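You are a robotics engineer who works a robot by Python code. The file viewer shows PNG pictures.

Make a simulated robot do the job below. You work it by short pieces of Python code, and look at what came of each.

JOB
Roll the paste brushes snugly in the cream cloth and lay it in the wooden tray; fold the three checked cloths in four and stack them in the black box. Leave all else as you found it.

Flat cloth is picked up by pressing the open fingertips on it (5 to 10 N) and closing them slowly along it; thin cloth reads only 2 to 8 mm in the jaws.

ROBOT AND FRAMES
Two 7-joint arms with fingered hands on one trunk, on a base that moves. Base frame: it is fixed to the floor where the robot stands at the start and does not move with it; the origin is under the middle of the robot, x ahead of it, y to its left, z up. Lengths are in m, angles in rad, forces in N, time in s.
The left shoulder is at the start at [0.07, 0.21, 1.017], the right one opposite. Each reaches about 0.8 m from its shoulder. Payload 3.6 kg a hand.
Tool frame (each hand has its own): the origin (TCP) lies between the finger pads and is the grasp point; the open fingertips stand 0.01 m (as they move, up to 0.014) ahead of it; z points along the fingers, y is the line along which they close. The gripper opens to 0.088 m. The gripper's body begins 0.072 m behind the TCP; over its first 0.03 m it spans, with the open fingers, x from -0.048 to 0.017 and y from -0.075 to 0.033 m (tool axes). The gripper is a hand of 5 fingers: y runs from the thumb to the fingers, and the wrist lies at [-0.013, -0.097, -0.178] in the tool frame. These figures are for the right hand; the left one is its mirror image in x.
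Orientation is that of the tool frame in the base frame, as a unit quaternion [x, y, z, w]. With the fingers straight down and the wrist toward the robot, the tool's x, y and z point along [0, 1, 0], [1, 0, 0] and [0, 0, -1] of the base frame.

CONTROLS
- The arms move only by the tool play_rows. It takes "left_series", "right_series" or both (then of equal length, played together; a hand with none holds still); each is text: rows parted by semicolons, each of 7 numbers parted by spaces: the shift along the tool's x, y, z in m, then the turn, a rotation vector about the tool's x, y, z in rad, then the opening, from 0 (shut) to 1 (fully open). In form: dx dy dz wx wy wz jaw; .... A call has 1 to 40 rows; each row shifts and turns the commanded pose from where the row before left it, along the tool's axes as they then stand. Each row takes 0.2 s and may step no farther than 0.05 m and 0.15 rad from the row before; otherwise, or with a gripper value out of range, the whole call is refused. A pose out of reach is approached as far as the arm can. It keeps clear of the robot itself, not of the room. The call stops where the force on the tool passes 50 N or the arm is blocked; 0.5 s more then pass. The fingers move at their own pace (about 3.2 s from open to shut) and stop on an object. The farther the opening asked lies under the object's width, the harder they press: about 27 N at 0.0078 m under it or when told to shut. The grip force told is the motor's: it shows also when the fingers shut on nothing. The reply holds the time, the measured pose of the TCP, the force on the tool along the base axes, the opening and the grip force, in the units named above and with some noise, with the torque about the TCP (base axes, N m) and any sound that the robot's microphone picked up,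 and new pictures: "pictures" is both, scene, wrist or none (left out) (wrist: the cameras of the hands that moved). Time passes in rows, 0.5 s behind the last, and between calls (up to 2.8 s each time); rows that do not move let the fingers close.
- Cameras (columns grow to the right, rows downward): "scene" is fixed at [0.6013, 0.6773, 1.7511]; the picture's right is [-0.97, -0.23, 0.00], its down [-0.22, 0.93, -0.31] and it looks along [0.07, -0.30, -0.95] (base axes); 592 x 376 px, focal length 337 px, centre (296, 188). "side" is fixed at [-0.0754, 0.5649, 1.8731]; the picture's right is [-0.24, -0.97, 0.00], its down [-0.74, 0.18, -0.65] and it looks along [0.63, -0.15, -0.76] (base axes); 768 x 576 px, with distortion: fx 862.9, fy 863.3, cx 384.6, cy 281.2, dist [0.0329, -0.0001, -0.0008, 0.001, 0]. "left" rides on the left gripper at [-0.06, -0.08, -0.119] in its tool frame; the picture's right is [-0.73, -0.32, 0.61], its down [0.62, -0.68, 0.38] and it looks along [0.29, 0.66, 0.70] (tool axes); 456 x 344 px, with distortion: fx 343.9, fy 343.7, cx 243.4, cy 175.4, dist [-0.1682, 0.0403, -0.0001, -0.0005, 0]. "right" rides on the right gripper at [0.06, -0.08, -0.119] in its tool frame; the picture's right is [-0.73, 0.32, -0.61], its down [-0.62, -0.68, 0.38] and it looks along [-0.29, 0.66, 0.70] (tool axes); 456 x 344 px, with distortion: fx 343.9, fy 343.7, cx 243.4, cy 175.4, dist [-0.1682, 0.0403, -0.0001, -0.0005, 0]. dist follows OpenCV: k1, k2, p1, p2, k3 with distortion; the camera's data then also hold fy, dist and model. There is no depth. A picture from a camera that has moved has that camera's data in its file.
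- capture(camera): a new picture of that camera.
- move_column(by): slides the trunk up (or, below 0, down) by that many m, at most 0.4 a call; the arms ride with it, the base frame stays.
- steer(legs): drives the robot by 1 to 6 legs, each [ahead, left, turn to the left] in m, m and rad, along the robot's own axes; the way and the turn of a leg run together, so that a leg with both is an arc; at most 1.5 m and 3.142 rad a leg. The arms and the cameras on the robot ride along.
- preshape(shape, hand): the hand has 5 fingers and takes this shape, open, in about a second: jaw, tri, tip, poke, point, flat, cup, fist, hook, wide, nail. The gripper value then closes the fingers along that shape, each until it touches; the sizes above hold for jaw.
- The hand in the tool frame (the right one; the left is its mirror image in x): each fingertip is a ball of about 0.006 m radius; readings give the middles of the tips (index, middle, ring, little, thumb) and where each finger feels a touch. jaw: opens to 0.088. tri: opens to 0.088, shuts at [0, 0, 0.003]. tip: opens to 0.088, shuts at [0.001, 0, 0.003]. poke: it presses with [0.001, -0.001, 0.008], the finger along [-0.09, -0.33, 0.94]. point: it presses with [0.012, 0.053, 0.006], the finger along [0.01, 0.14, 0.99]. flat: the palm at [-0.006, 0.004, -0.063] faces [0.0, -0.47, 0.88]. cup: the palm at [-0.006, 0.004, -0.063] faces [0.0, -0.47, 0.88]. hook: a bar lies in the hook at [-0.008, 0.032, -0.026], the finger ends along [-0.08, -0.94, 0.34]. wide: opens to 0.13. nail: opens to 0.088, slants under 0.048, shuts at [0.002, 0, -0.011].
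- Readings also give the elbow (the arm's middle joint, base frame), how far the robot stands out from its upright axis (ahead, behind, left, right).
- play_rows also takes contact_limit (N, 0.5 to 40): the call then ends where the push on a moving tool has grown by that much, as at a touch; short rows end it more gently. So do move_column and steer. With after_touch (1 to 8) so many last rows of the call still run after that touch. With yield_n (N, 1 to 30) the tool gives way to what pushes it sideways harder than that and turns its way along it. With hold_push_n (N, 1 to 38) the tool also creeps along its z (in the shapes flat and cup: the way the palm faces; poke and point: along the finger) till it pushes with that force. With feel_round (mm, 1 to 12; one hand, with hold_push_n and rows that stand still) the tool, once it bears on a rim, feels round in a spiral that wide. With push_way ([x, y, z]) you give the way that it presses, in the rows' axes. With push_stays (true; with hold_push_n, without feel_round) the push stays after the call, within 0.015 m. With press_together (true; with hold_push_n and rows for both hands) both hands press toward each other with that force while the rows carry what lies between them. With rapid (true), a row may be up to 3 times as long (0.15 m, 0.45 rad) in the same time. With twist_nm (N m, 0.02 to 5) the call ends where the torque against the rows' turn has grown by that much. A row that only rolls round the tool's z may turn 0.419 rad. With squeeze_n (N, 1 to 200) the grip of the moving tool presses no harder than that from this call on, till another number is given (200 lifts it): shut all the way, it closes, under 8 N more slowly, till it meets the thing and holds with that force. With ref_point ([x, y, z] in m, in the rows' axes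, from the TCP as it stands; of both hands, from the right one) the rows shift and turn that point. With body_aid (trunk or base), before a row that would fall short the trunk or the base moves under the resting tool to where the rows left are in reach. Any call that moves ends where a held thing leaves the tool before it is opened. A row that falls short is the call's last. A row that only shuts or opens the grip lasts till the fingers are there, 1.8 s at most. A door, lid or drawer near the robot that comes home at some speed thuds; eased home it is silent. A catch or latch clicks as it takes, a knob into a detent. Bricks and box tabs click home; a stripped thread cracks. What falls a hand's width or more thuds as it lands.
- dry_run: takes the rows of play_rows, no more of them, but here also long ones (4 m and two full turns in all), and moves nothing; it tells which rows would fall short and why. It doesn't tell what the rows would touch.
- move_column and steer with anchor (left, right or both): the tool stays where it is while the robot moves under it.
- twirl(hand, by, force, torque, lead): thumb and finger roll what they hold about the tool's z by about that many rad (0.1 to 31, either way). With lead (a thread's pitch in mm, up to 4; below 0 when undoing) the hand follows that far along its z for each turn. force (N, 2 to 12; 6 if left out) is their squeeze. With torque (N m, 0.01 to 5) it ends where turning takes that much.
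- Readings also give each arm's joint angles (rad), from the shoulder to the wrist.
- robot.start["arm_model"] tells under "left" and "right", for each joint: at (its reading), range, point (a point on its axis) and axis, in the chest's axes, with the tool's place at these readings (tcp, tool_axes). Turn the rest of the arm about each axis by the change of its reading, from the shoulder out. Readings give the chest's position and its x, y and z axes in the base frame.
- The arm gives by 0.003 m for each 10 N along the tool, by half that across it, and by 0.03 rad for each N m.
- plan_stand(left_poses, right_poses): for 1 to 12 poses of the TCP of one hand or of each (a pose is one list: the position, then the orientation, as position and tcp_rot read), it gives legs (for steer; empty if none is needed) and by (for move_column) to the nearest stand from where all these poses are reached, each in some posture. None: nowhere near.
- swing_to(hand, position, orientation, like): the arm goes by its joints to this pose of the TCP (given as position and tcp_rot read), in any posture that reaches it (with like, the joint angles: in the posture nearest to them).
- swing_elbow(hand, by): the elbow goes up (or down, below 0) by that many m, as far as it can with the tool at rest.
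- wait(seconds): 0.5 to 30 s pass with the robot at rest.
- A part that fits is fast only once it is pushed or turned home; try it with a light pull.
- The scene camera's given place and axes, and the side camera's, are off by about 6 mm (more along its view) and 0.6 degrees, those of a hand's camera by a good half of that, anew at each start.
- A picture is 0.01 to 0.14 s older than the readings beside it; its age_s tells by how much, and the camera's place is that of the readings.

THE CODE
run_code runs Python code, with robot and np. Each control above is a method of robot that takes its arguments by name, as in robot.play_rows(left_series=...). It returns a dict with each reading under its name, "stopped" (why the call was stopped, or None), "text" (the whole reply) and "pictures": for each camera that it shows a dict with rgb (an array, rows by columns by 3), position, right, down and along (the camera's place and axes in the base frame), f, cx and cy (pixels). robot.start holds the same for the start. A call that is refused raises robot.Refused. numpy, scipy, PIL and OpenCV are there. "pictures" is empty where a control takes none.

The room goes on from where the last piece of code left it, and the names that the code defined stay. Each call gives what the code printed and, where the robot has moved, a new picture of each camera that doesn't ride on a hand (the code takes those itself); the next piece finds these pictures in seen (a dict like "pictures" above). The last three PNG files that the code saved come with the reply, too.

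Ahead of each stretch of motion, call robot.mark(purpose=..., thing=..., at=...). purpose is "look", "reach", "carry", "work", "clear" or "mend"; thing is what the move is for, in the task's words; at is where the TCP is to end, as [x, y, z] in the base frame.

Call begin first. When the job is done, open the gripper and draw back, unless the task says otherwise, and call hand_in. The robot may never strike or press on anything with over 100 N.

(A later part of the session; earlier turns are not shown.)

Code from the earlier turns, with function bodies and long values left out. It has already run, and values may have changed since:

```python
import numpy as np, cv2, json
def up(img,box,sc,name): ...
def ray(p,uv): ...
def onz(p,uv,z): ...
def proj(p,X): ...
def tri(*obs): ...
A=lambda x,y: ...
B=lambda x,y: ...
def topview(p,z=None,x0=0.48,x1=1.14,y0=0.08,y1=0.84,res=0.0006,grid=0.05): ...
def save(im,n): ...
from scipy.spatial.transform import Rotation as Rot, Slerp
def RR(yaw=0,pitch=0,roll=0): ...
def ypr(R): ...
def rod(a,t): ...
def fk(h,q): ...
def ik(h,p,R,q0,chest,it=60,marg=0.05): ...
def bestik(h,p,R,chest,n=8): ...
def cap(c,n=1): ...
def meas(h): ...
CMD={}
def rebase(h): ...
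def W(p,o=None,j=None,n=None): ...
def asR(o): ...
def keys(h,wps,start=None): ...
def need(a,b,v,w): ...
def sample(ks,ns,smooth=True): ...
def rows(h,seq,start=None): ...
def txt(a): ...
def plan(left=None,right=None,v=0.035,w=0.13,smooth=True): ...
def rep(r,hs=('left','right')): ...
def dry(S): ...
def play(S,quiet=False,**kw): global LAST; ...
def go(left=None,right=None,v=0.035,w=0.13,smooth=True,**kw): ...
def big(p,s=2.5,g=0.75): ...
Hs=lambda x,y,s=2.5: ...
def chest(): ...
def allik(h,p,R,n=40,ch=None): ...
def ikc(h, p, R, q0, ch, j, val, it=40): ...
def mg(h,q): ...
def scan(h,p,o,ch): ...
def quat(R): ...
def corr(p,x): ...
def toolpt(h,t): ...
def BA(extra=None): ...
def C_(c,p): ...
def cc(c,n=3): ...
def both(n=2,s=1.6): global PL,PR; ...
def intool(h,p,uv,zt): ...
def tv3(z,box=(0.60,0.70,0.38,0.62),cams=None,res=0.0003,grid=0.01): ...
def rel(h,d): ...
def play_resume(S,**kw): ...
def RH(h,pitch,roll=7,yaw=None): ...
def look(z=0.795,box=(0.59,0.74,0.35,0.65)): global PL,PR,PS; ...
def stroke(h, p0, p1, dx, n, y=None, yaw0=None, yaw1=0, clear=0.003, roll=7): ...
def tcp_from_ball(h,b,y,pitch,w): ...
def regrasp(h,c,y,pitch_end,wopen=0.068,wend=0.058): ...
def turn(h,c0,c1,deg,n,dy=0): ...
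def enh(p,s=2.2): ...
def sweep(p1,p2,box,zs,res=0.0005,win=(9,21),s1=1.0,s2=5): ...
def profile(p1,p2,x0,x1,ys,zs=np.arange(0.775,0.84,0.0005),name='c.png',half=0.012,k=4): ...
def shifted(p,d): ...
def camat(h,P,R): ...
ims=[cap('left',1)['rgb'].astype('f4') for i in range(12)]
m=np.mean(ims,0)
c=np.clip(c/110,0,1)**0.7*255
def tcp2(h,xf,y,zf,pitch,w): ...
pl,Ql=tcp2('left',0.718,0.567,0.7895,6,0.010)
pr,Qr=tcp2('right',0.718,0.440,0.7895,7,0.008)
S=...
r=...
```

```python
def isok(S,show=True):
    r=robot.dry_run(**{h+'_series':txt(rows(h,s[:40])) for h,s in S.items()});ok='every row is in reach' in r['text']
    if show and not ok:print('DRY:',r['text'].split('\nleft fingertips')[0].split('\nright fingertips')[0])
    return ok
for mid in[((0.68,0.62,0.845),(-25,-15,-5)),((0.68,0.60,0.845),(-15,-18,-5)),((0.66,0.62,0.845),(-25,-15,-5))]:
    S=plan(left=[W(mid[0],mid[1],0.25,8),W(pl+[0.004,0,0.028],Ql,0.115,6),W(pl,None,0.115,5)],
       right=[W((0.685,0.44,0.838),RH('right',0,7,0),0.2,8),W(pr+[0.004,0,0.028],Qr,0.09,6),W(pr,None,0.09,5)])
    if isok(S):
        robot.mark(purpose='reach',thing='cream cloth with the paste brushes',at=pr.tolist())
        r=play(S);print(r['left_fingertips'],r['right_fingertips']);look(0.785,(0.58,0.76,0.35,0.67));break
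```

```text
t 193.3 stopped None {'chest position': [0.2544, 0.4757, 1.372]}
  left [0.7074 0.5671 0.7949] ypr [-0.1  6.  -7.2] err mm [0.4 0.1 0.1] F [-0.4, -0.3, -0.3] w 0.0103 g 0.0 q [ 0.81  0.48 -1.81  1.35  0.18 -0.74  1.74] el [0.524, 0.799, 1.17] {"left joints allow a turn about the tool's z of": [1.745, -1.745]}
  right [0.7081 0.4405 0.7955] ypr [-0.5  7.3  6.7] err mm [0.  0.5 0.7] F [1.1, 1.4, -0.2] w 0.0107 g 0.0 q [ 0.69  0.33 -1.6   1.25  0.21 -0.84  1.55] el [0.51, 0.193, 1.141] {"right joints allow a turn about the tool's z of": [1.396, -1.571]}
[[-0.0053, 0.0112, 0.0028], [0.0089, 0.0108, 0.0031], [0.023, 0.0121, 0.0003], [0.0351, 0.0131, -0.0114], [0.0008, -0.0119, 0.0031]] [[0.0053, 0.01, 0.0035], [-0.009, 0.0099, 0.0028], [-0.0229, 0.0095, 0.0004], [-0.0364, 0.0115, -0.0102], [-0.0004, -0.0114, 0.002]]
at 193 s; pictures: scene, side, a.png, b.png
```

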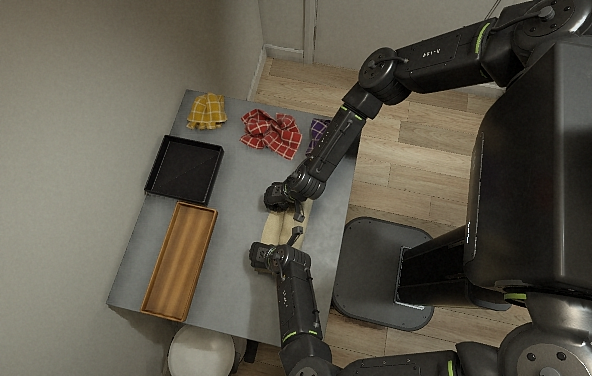

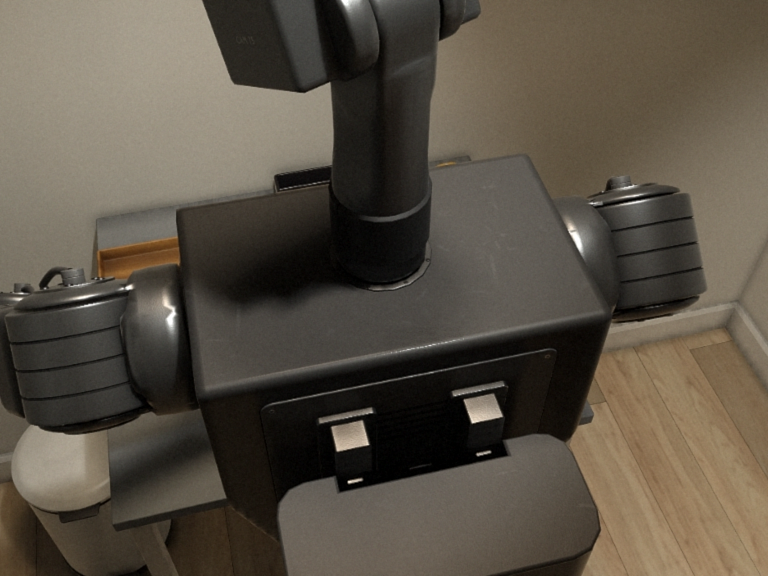

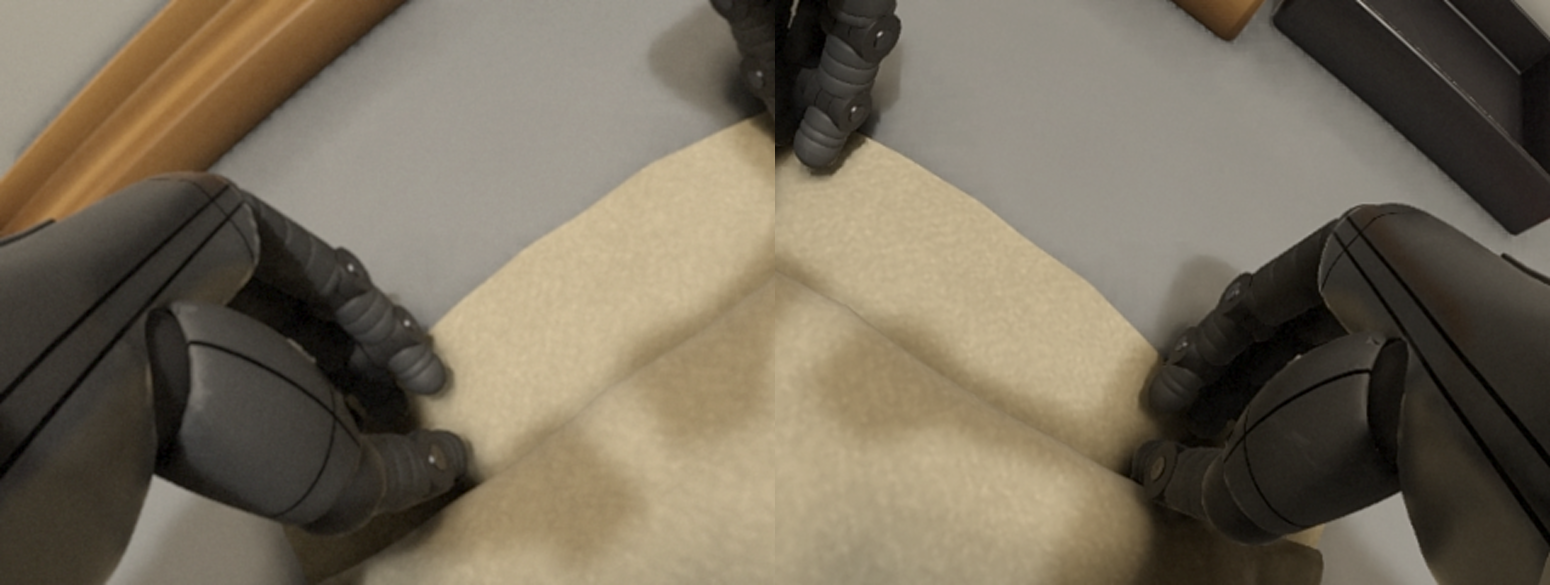

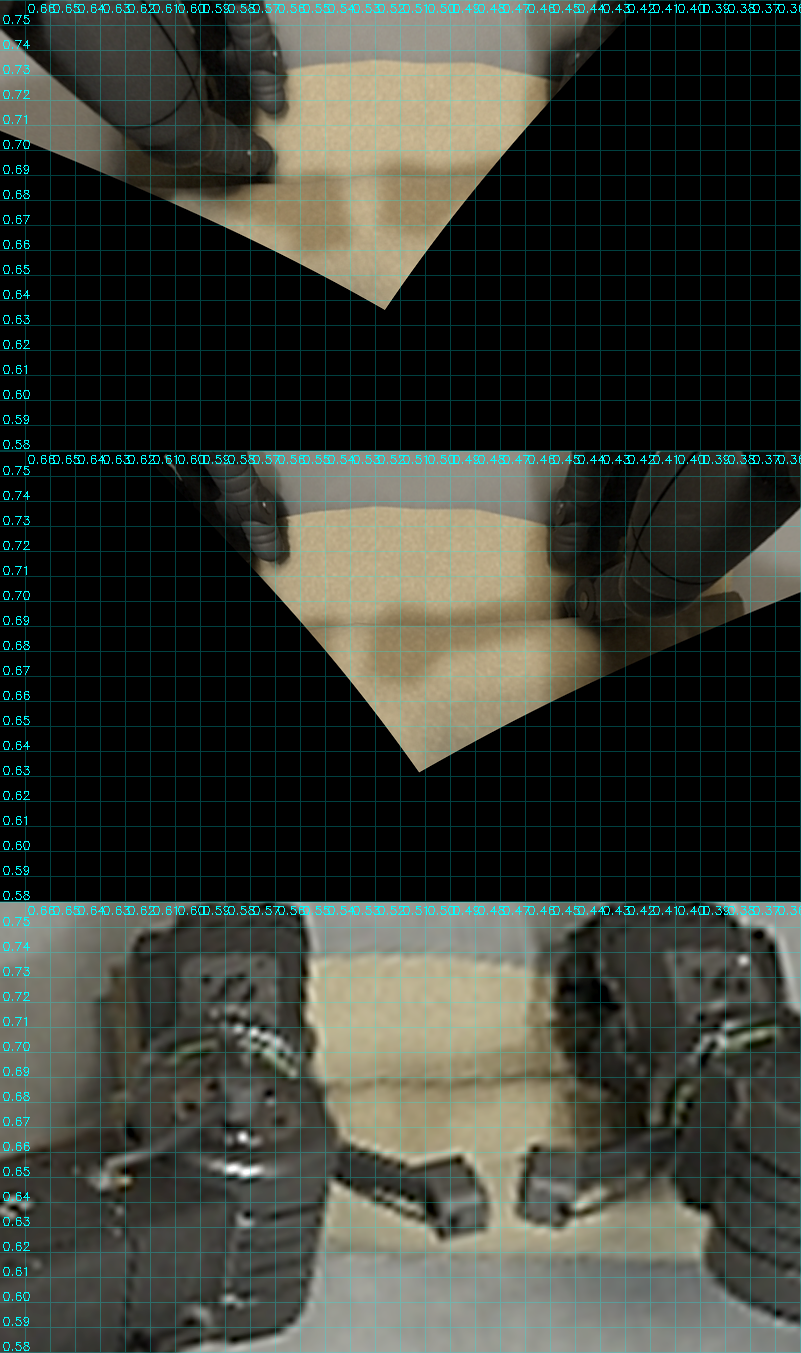

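```python
robot.mark(purpose='work',thing='cream cloth with the paste brushes',at=[0.69,0.44,0.793])
def spread(h,y,w,pitch,n,zf=0.7862): p,Q=tcp2(h,0.718,y,zf,pitch,w);return W(p,Q,w/0.088,n)
r=go(left=[spread('left',0.567,0.0103,6,2),W(None,None,None,1)],right=[spread('right',0.44,0.0103,7,2),W(None,None,None,1)],smooth=False)
r=go(left=[spread('left',0.567,0.025,4.5,5),spread('left',0.567,0.043,3,6)],right=[spread('right',0.44,0.025,4.5,5),spread('right',0.44,0.043,3,6)],smooth=False)
print(r['left_fingertips'],r['right_fingertips']);look(0.795,(0.56,0.76,0.35,0.67))
```

```text
t 194.5 stopped None {'chest position': [0.2543, 0.4756, 1.372]}
  left [0.7075 0.5669 0.7917] ypr [-0.1  5.9 -7.1] err mm [ 0.7 -0.1  0.2] F [0.1, 0.2, 1.9] w 0.0105 g 0.1 q [ 0.8   0.47 -1.81  1.33  0.18 -0.74  1.74] el [0.523, 0.797, 1.168] {"left joints allow a turn about the tool's z of": [1.745, -1.745]}
  right [0.707  0.44   0.7916] ypr [-0.5  7.3  6.7] err mm [ 0.1  0.  -0.1] F [0.9, 1.0, -0.1] w 0.0103 g 0.0 q [ 0.69  0.32 -1.6   1.24  0.2  -0.83  1.55] el [0.509, 0.195, 1.139] {"right joints allow a turn about the tool's z of": [1.396, -1.571]}
t 197.4 stopped None {'chest position': [0.2528, 0.4756, 1.3721]}
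  left [0.6911 0.5667 0.7927] ypr [ 0.   2.7 -6.6] err mm [ 0.8 -0.3  1. ] F [0.6, 0.1, 4.8] w 0.0447 g 0.0 q [ 0.74  0.5  -1.78  1.4   0.03 -0.8   1.81] el [0.51, 0.806, 1.16] {"left joints allow a turn about the tool's z of": [1.92, -1.92]}
  right [0.6911 0.4402 0.7934] ypr [-0.4  2.9  6.8] err mm [0.8 0.2 1.7] F [0.9, 0.6, 3.8] w 0.0445 g 0.1 q [ 0.63  0.35 -1.59  1.32  0.02 -0.87  1.65] el [0.494, 0.185, 1.131] {"right joints allow a turn about the tool's z of": [1.571, -1.92]}
[[-0.0051, 0.0271, 0.0024], [0.0093, 0.0299, 0.003], [0.023, 0.028, 0.0004], [0.036, 0.0296, -0.0102], [0.0012, -0.0287, 0.0027]] [[0.0063, 0.0279, 0.0027], [-0.0089, 0.0299, 0.0029], [-0.0224, 0.0275, -0.0002], [-0.0361, 0.0308, -0.0096], [0.0005, -0.0275, 0.0019]]
at 197 s; pictures: scene, side, a.png, b.png
```

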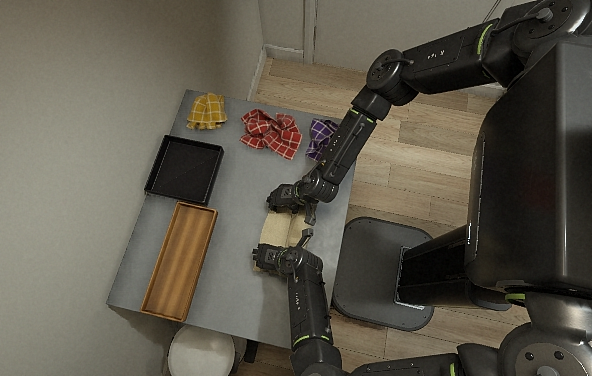

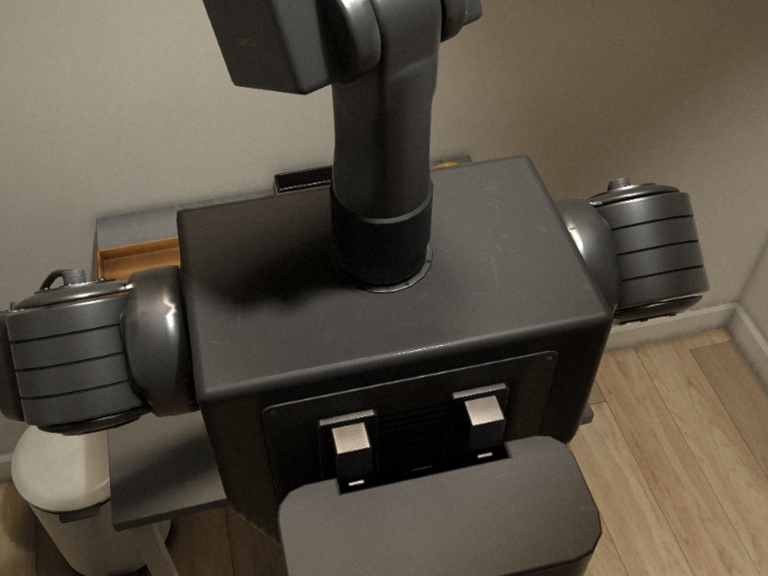

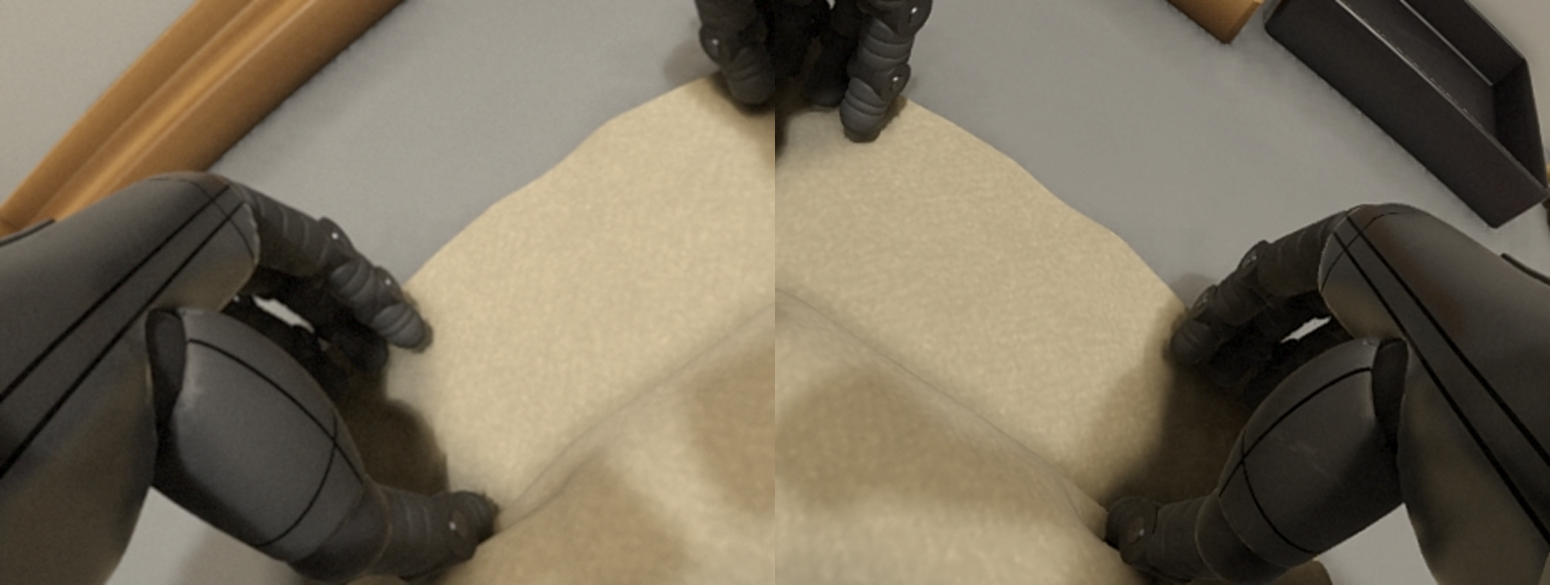

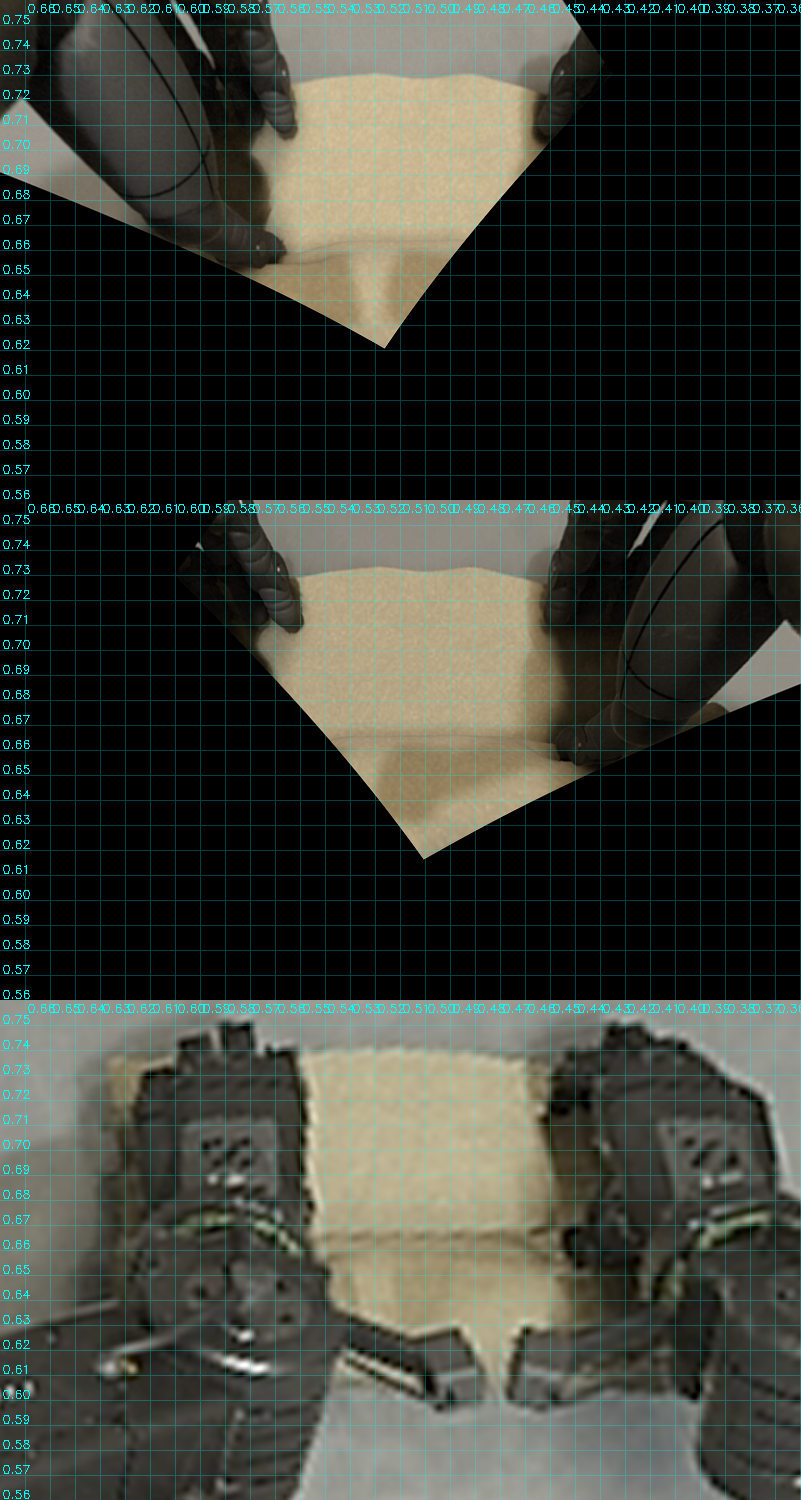

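```python
r=go(left=[spread('left',0.567,0.062,2,7)],right=[spread('right',0.44,0.062,2,7)],smooth=False)
print(r['left_fingertips'],r['right_fingertips'],r['left_moment'],r['right_moment']);look(0.795,(0.56,0.76,0.35,0.67))
```

```text
t 199.5 stopped None {'chest position': [0.2535, 0.4755, 1.3719]}
  left [0.682  0.5663 0.7926] ypr [ 0.2  2.2 -6.9] err mm [ 1.3 -0.7  1. ] F [1.7, 0.1, 3.9] w 0.0645 g 3.7 q [ 0.74  0.51 -1.79  1.44 -0.01 -0.82  1.85] el [0.507, 0.809, 1.159] {"left joints allow a turn about the tool's z of": [2.269, -2.094]}
  right [0.6815 0.4403 0.7932] ypr [-0.4  2.1  6.8] err mm [0.8 0.3 1.6] F [1.7, 0.9, 3.8] w 0.0634 g 0.1 q [ 0.6   0.37 -1.59  1.35 -0.03 -0.9   1.68] el [0.487, 0.181, 1.127] {'right_touch': [None, [-0.0125, 0.0389, 0.0103], None, None, None], "right joints allow a turn about the tool's z of": [1.745, -2.094]}
[[-0.0053, 0.0367, 0.0028], [0.0094, 0.0358, 0.003], [0.023, 0.0372, -0.0005], [0.0365, 0.038, -0.011], [-0.0002, -0.0382, 0.003]] [[0.0053, 0.0372, 0.003], [-0.0092, 0.0392, 0.0031], [-0.0231, 0.0366, 0.0], [-0.0366, 0.0389, -0.0126], [-0.0005, -0.0388, 0.0017]] [0.07, 0.01, 0.06] [-0.16, 0.02, 0.0]
at 199 s; pictures: scene, side, a.png, b.png
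```

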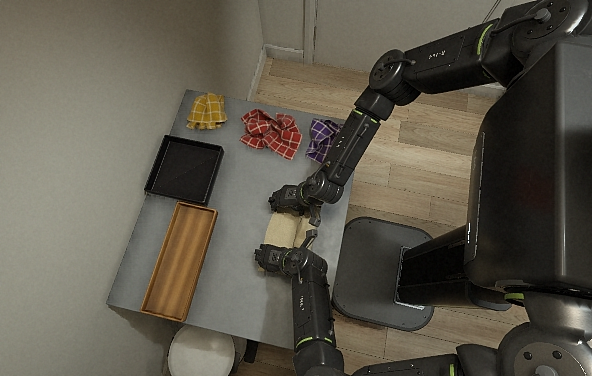

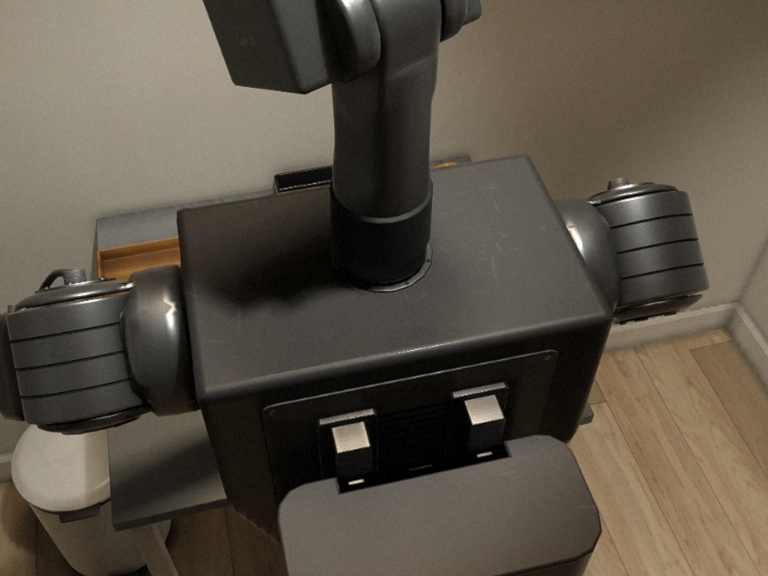

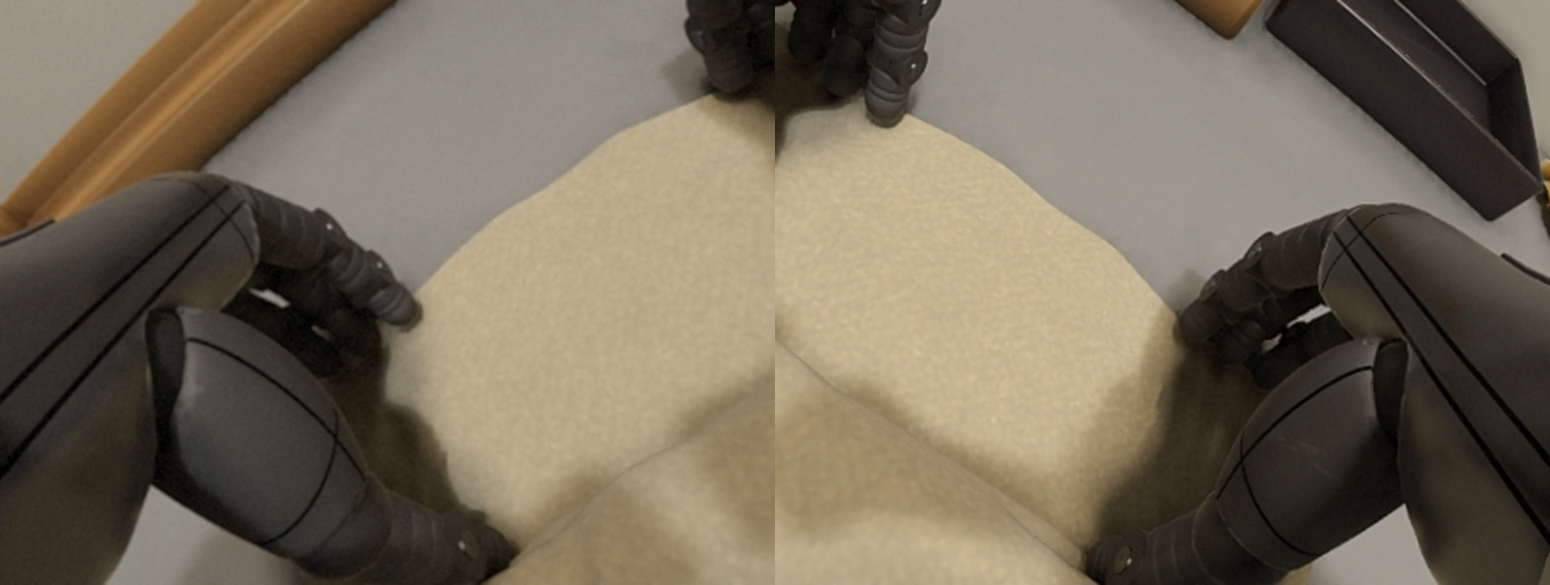

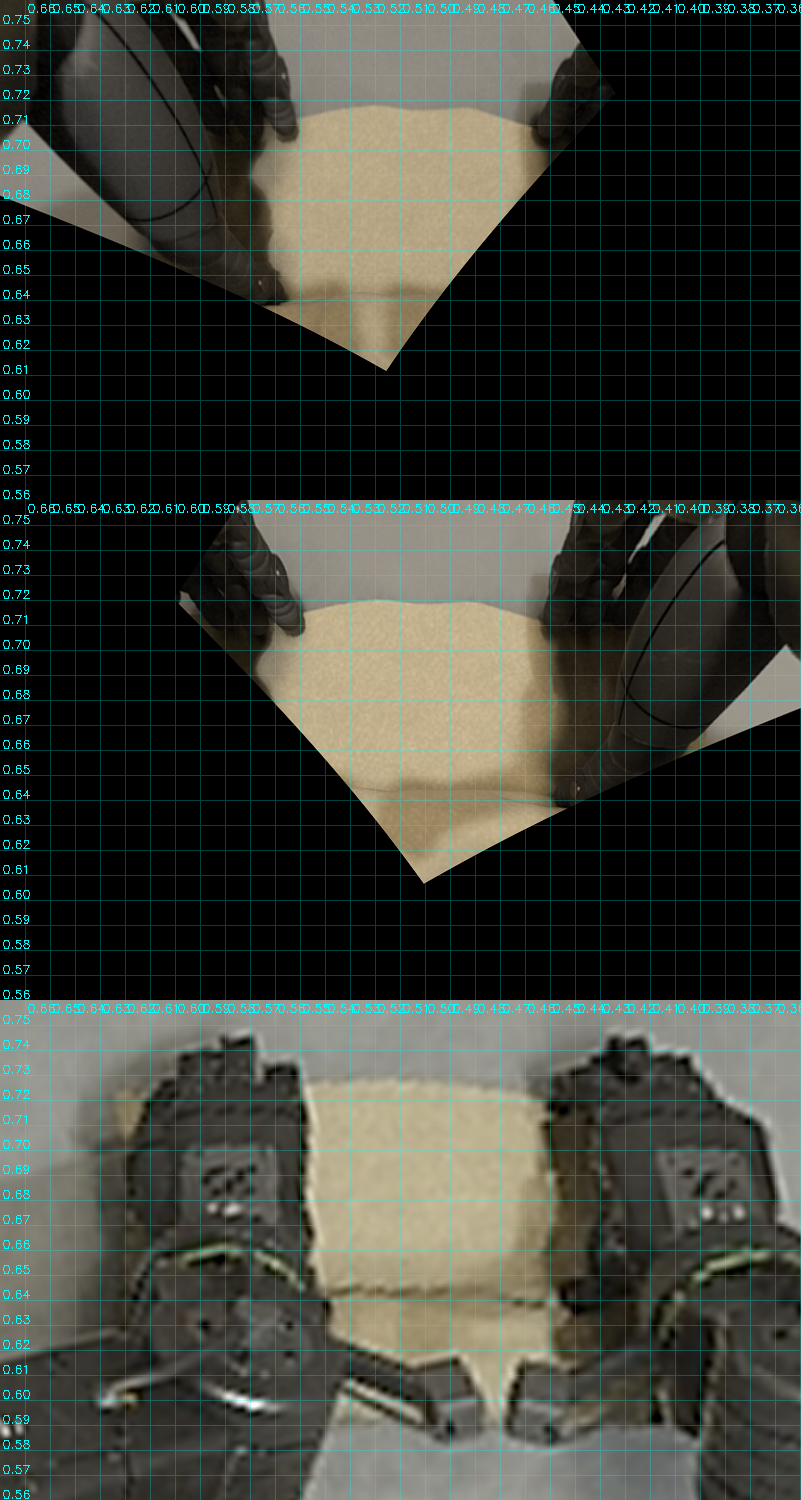

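```python
robot.mark(purpose='reach',thing='cream cloth with the paste brushes',at=[0.615,0.44,0.795])
def over(h,y): 
    P=CMD[h][0];return [W(P+[0.006,0,0.012],None,0.70,2),W((0.675,y,0.832),None,0.74,3),W((0.622,y,0.832),RH(h,-4,7,0),0.82,3),W((0.614,y,0.7955),None,0.82,5)]
S=plan(left=over('left',0.567),right=over('right',0.44))
if isok(S):
    r=play(S);look(0.795,(0.56,0.76,0.35,0.67))
    QL,QR=cc('left',5),cc('right',5)
    def align(QL,QR,box,zs):
        best=max((sweep(QL,shifted(QR,(dx,0,0)),box,zs,win=(13,25))[:,12:-12,20:-20].max(0).mean(),dx) for dx in np.arange(-0.005,0.0001,0.0005));print('align',best)
        return shifted(QL,(-best[1]/2,0,0)),shifted(QR,(best[1]/2,0,0))
    a_,b_=align(QL,QR,(0.60,0.635,0.485,0.525),np.arange(0.795,0.83,0.001))
    profile(a_,b_,0.57,0.70,[0.525,0.505,0.485],zs=np.arange(0.775,0.83,0.0005))
```

```text
t 200.5 stopped stopped in row 3 (right hand): the held thing left the tool; the commanded pose is now the measured one {'chest position': [0.2539, 0.4756, 1.3718], 'stopped in row 3 (right hand)': 'the held thing left the tool; the commanded pose is now the measured one'}
  left [0.6852 0.5662 0.8114] ypr [ 0.1  2.4 -6.9] err mm [71.2 -0.8 15.9] F [0.1, -0.4, -0.5] w 0.0636 g 0.1 q [ 0.76  0.54 -1.78  1.51  0.03 -0.86  1.82] el [0.5099, 0.818, 1.167] {"left joints allow a turn about the tool's z of": [2.443, -2.269]}
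  right [0.685  0.4405 0.8119] ypr [-0.4  2.1  6.8] err mm [71.   0.5 16.4] F [0.5, 1.0, -0.3] w 0.0619 g 0.1 q [ 0.62  0.4  -1.58  1.43  0.01 -0.94  1.64] el [0.491, 0.172, 1.133] {"right joints allow a turn about the tool's z of": [1.92, -2.269]}
align (np.float32(-1.0), np.float64(-4.336808689942018e-18))
at 201 s; pictures: scene, side, a.png, b.png, c.png
```

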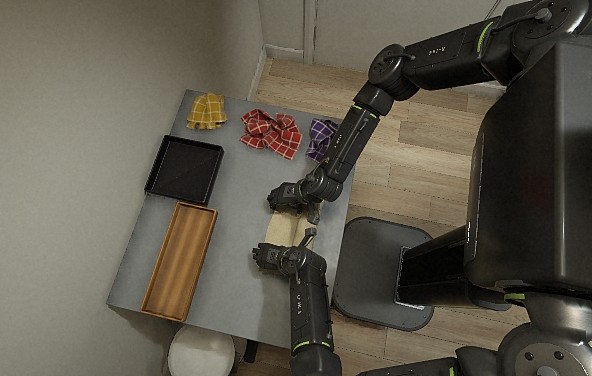

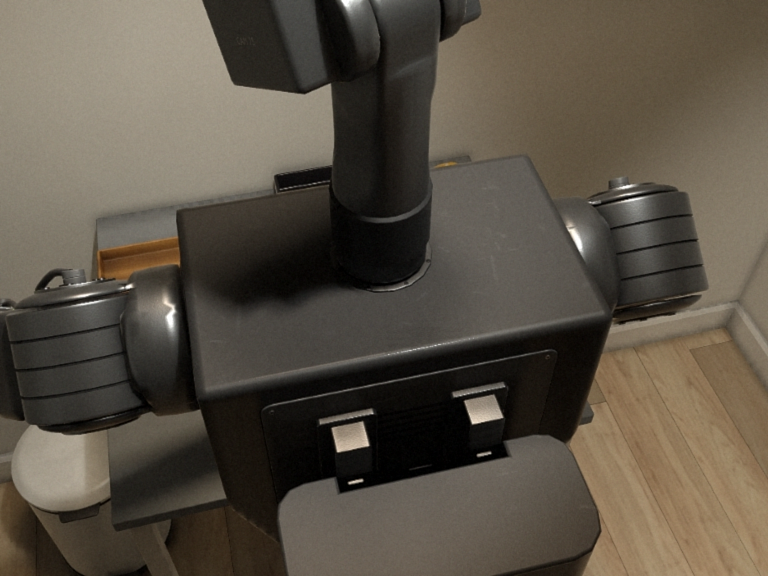

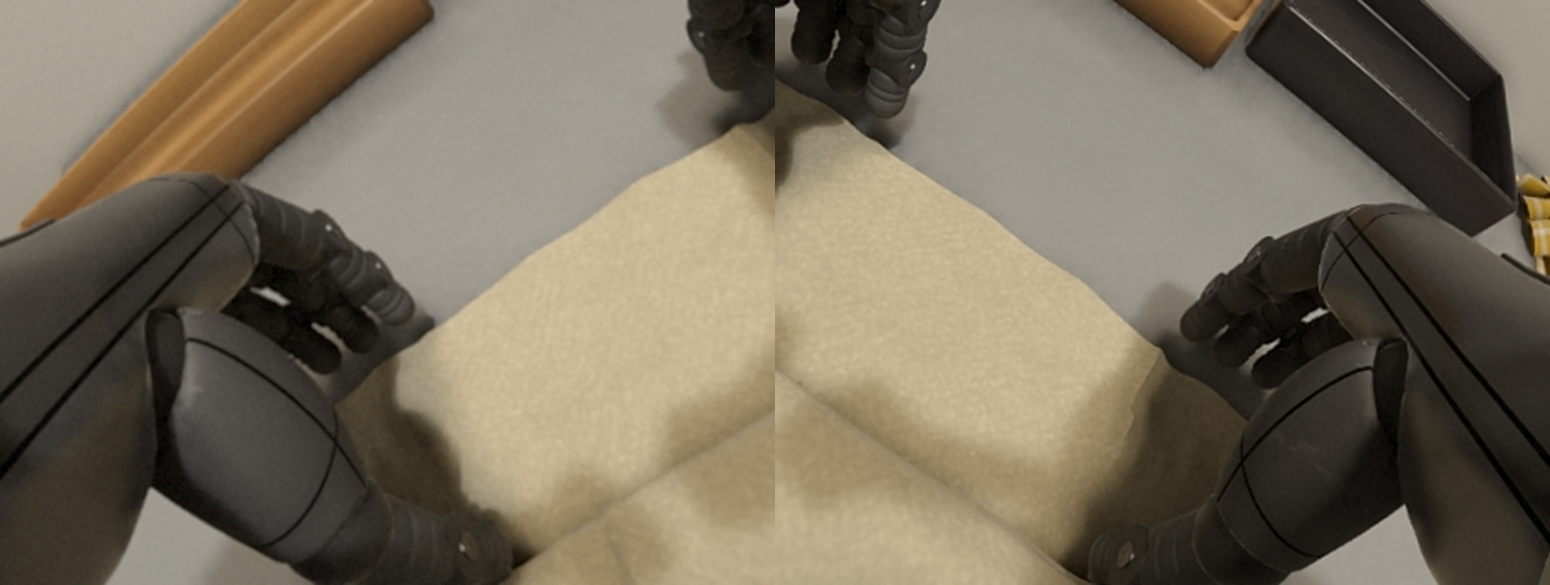

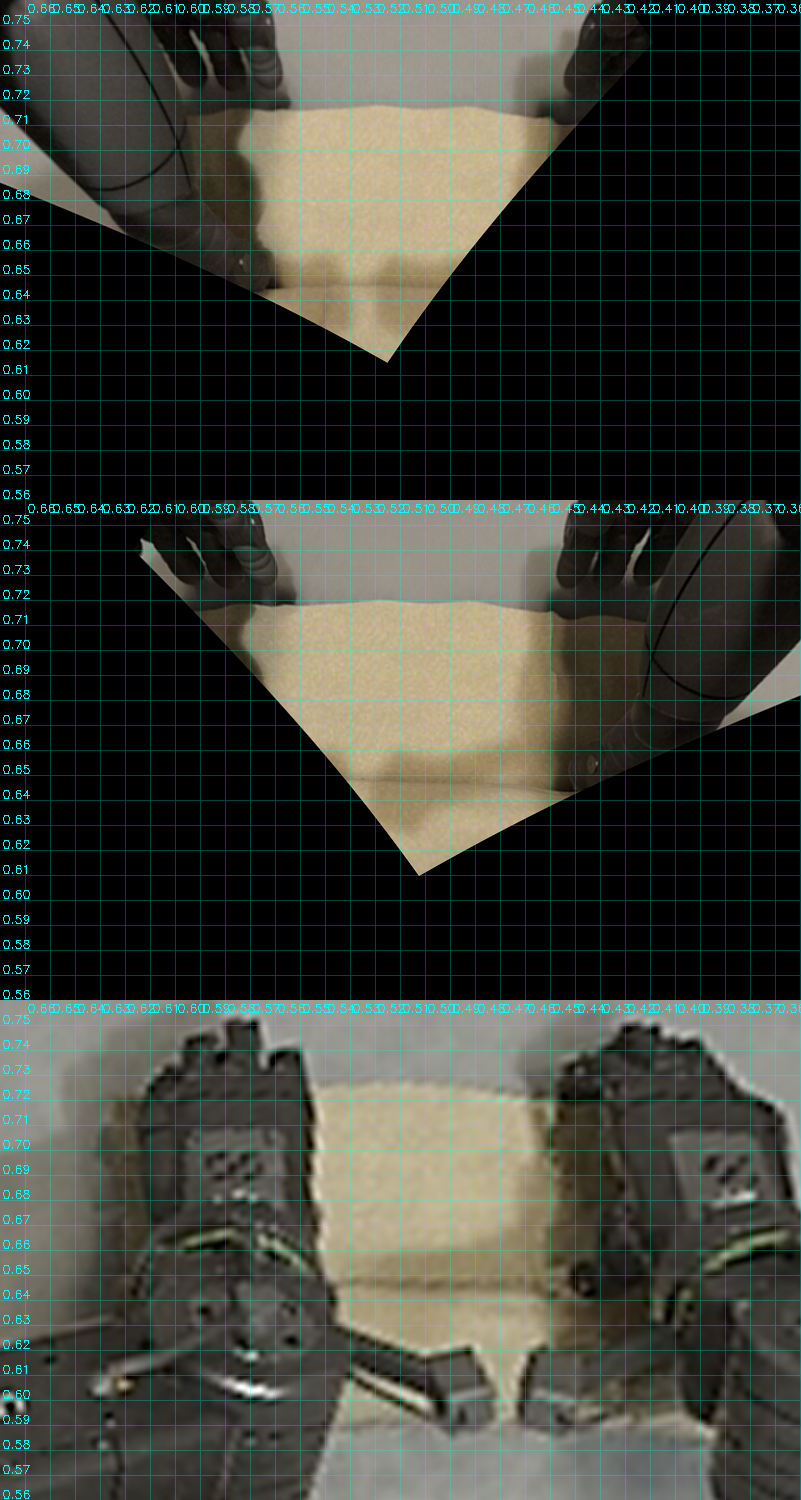

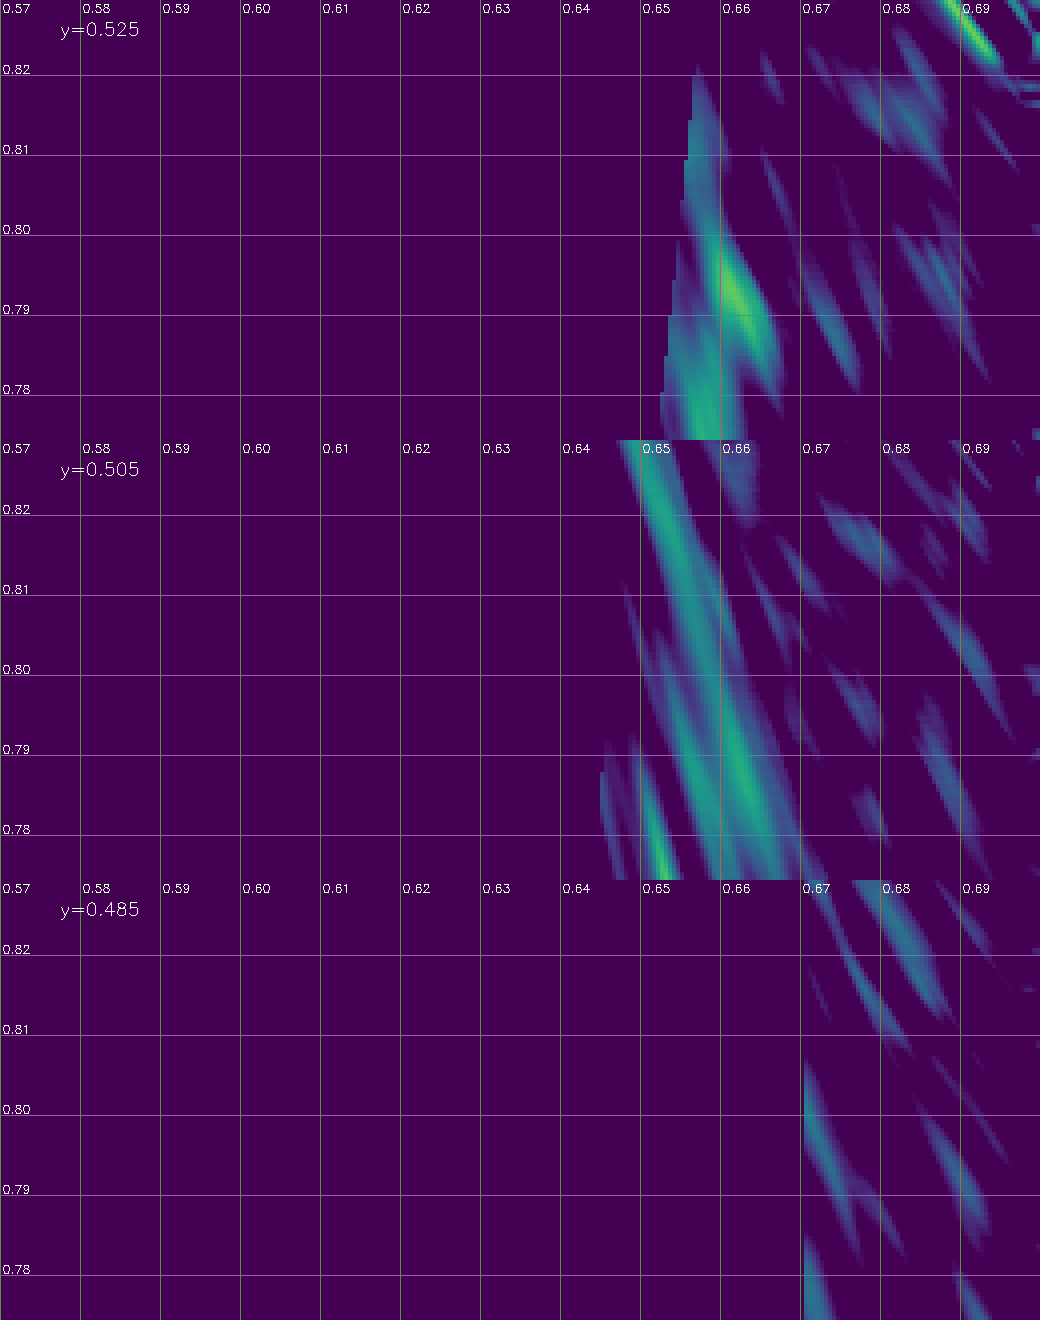

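```python
import re
def playx(S,**kw):
    # as play, but goes on after a 'held thing left' stop (which plain cloth contact also sets off)
    for k in range(6):
        r=play(S,quiet=True,**kw)
        if r['stopped'] and 'held thing left' in r['stopped']:
            i=int(re.search(r'row (\d+)',r['stopped']).group(1));n=len(next(iter(S.values())))
            if n>40:print('long series stopped');break
            if i>=n:S={h:s[-1:] for h,s in S.items()}
            else:S={h:s[i-1:] for h,s in S.items()}
            if 'hold_push_n' in kw:S={h:[(np.r_[q[:2],CMD[h][0][2]],Q,j) for q,Q,j in s] for h,s in S.items()}
            if any(np.linalg.norm(s[0][0]-CMD[h][0])>0.049 or Rot.from_matrix(CMD[h][1].T@s[0][1]).magnitude()>0.149 for h,s in S.items()):
                S={h:sample([(CMD[h][0],CMD[h][1],s[0][2]),s[0]],[3],False)+s[1:] for h,s in S.items()}
        else:
            if not r['stopped']:rep(r,list(S))
            break
    return r
def gox(left=None,right=None,v=0.035,w=0.13,smooth=True,**kw): return playx(plan(left,right,v,w,smooth),**kw)
def over(h,y): return [W((0.675,y,0.832),None,0.74,2),W((0.624,y,0.832),RH(h,-4,7,0),0.85,3),W((0.616,y,0.7955),None,0.85,5)]
r=gox(left=over('left',0.567),right=over('right',0.44));look(0.795,(0.56,0.76,0.35,0.67))
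QL,QR=cc('left',5),cc('right',5)
a_,b_=align(QL,QR,(0.60,0.635,0.485,0.525),np.arange(0.795,0.83,0.001))
profile(a_,b_,0.57,0.70,[0.525,0.505,0.485],zs=np.arange(0.775,0.83,0.0005))
```

```text
t 203.1 stopped None {'chest position': [0.2533, 0.4755, 1.3715]}
  left [0.6158 0.5667 0.7956] ypr [ 0.1 -4.3 -7.1] err mm [-0.2 -0.3  0.1] F [0.4, -0.3, -0.2] w 0.0754 g 0.0 q [ 0.58  0.58 -1.8   1.62 -0.34 -1.    2.  ] el [0.466, 0.83, 1.141] {"left joints allow a turn about the tool's z of": [5.76, -0.698]}
  right [0.6156 0.4397 0.7959] ypr [ 0.1 -3.7  7.1] err mm [-0.4 -0.3  0.4] F [0.8, 0.5, 0.3] w 0.0733 g 0.1 q [ 0.46  0.44 -1.61  1.54 -0.33 -1.03  1.83] el [0.446, 0.159, 1.111] {"right joints allow a turn about the tool's z of": [1.047, -5.934]}
align (np.float32(0.9545429), np.float64(-0.0025000000000000022))
at 203 s; pictures: scene, side, a.png, b.png, c.png
```

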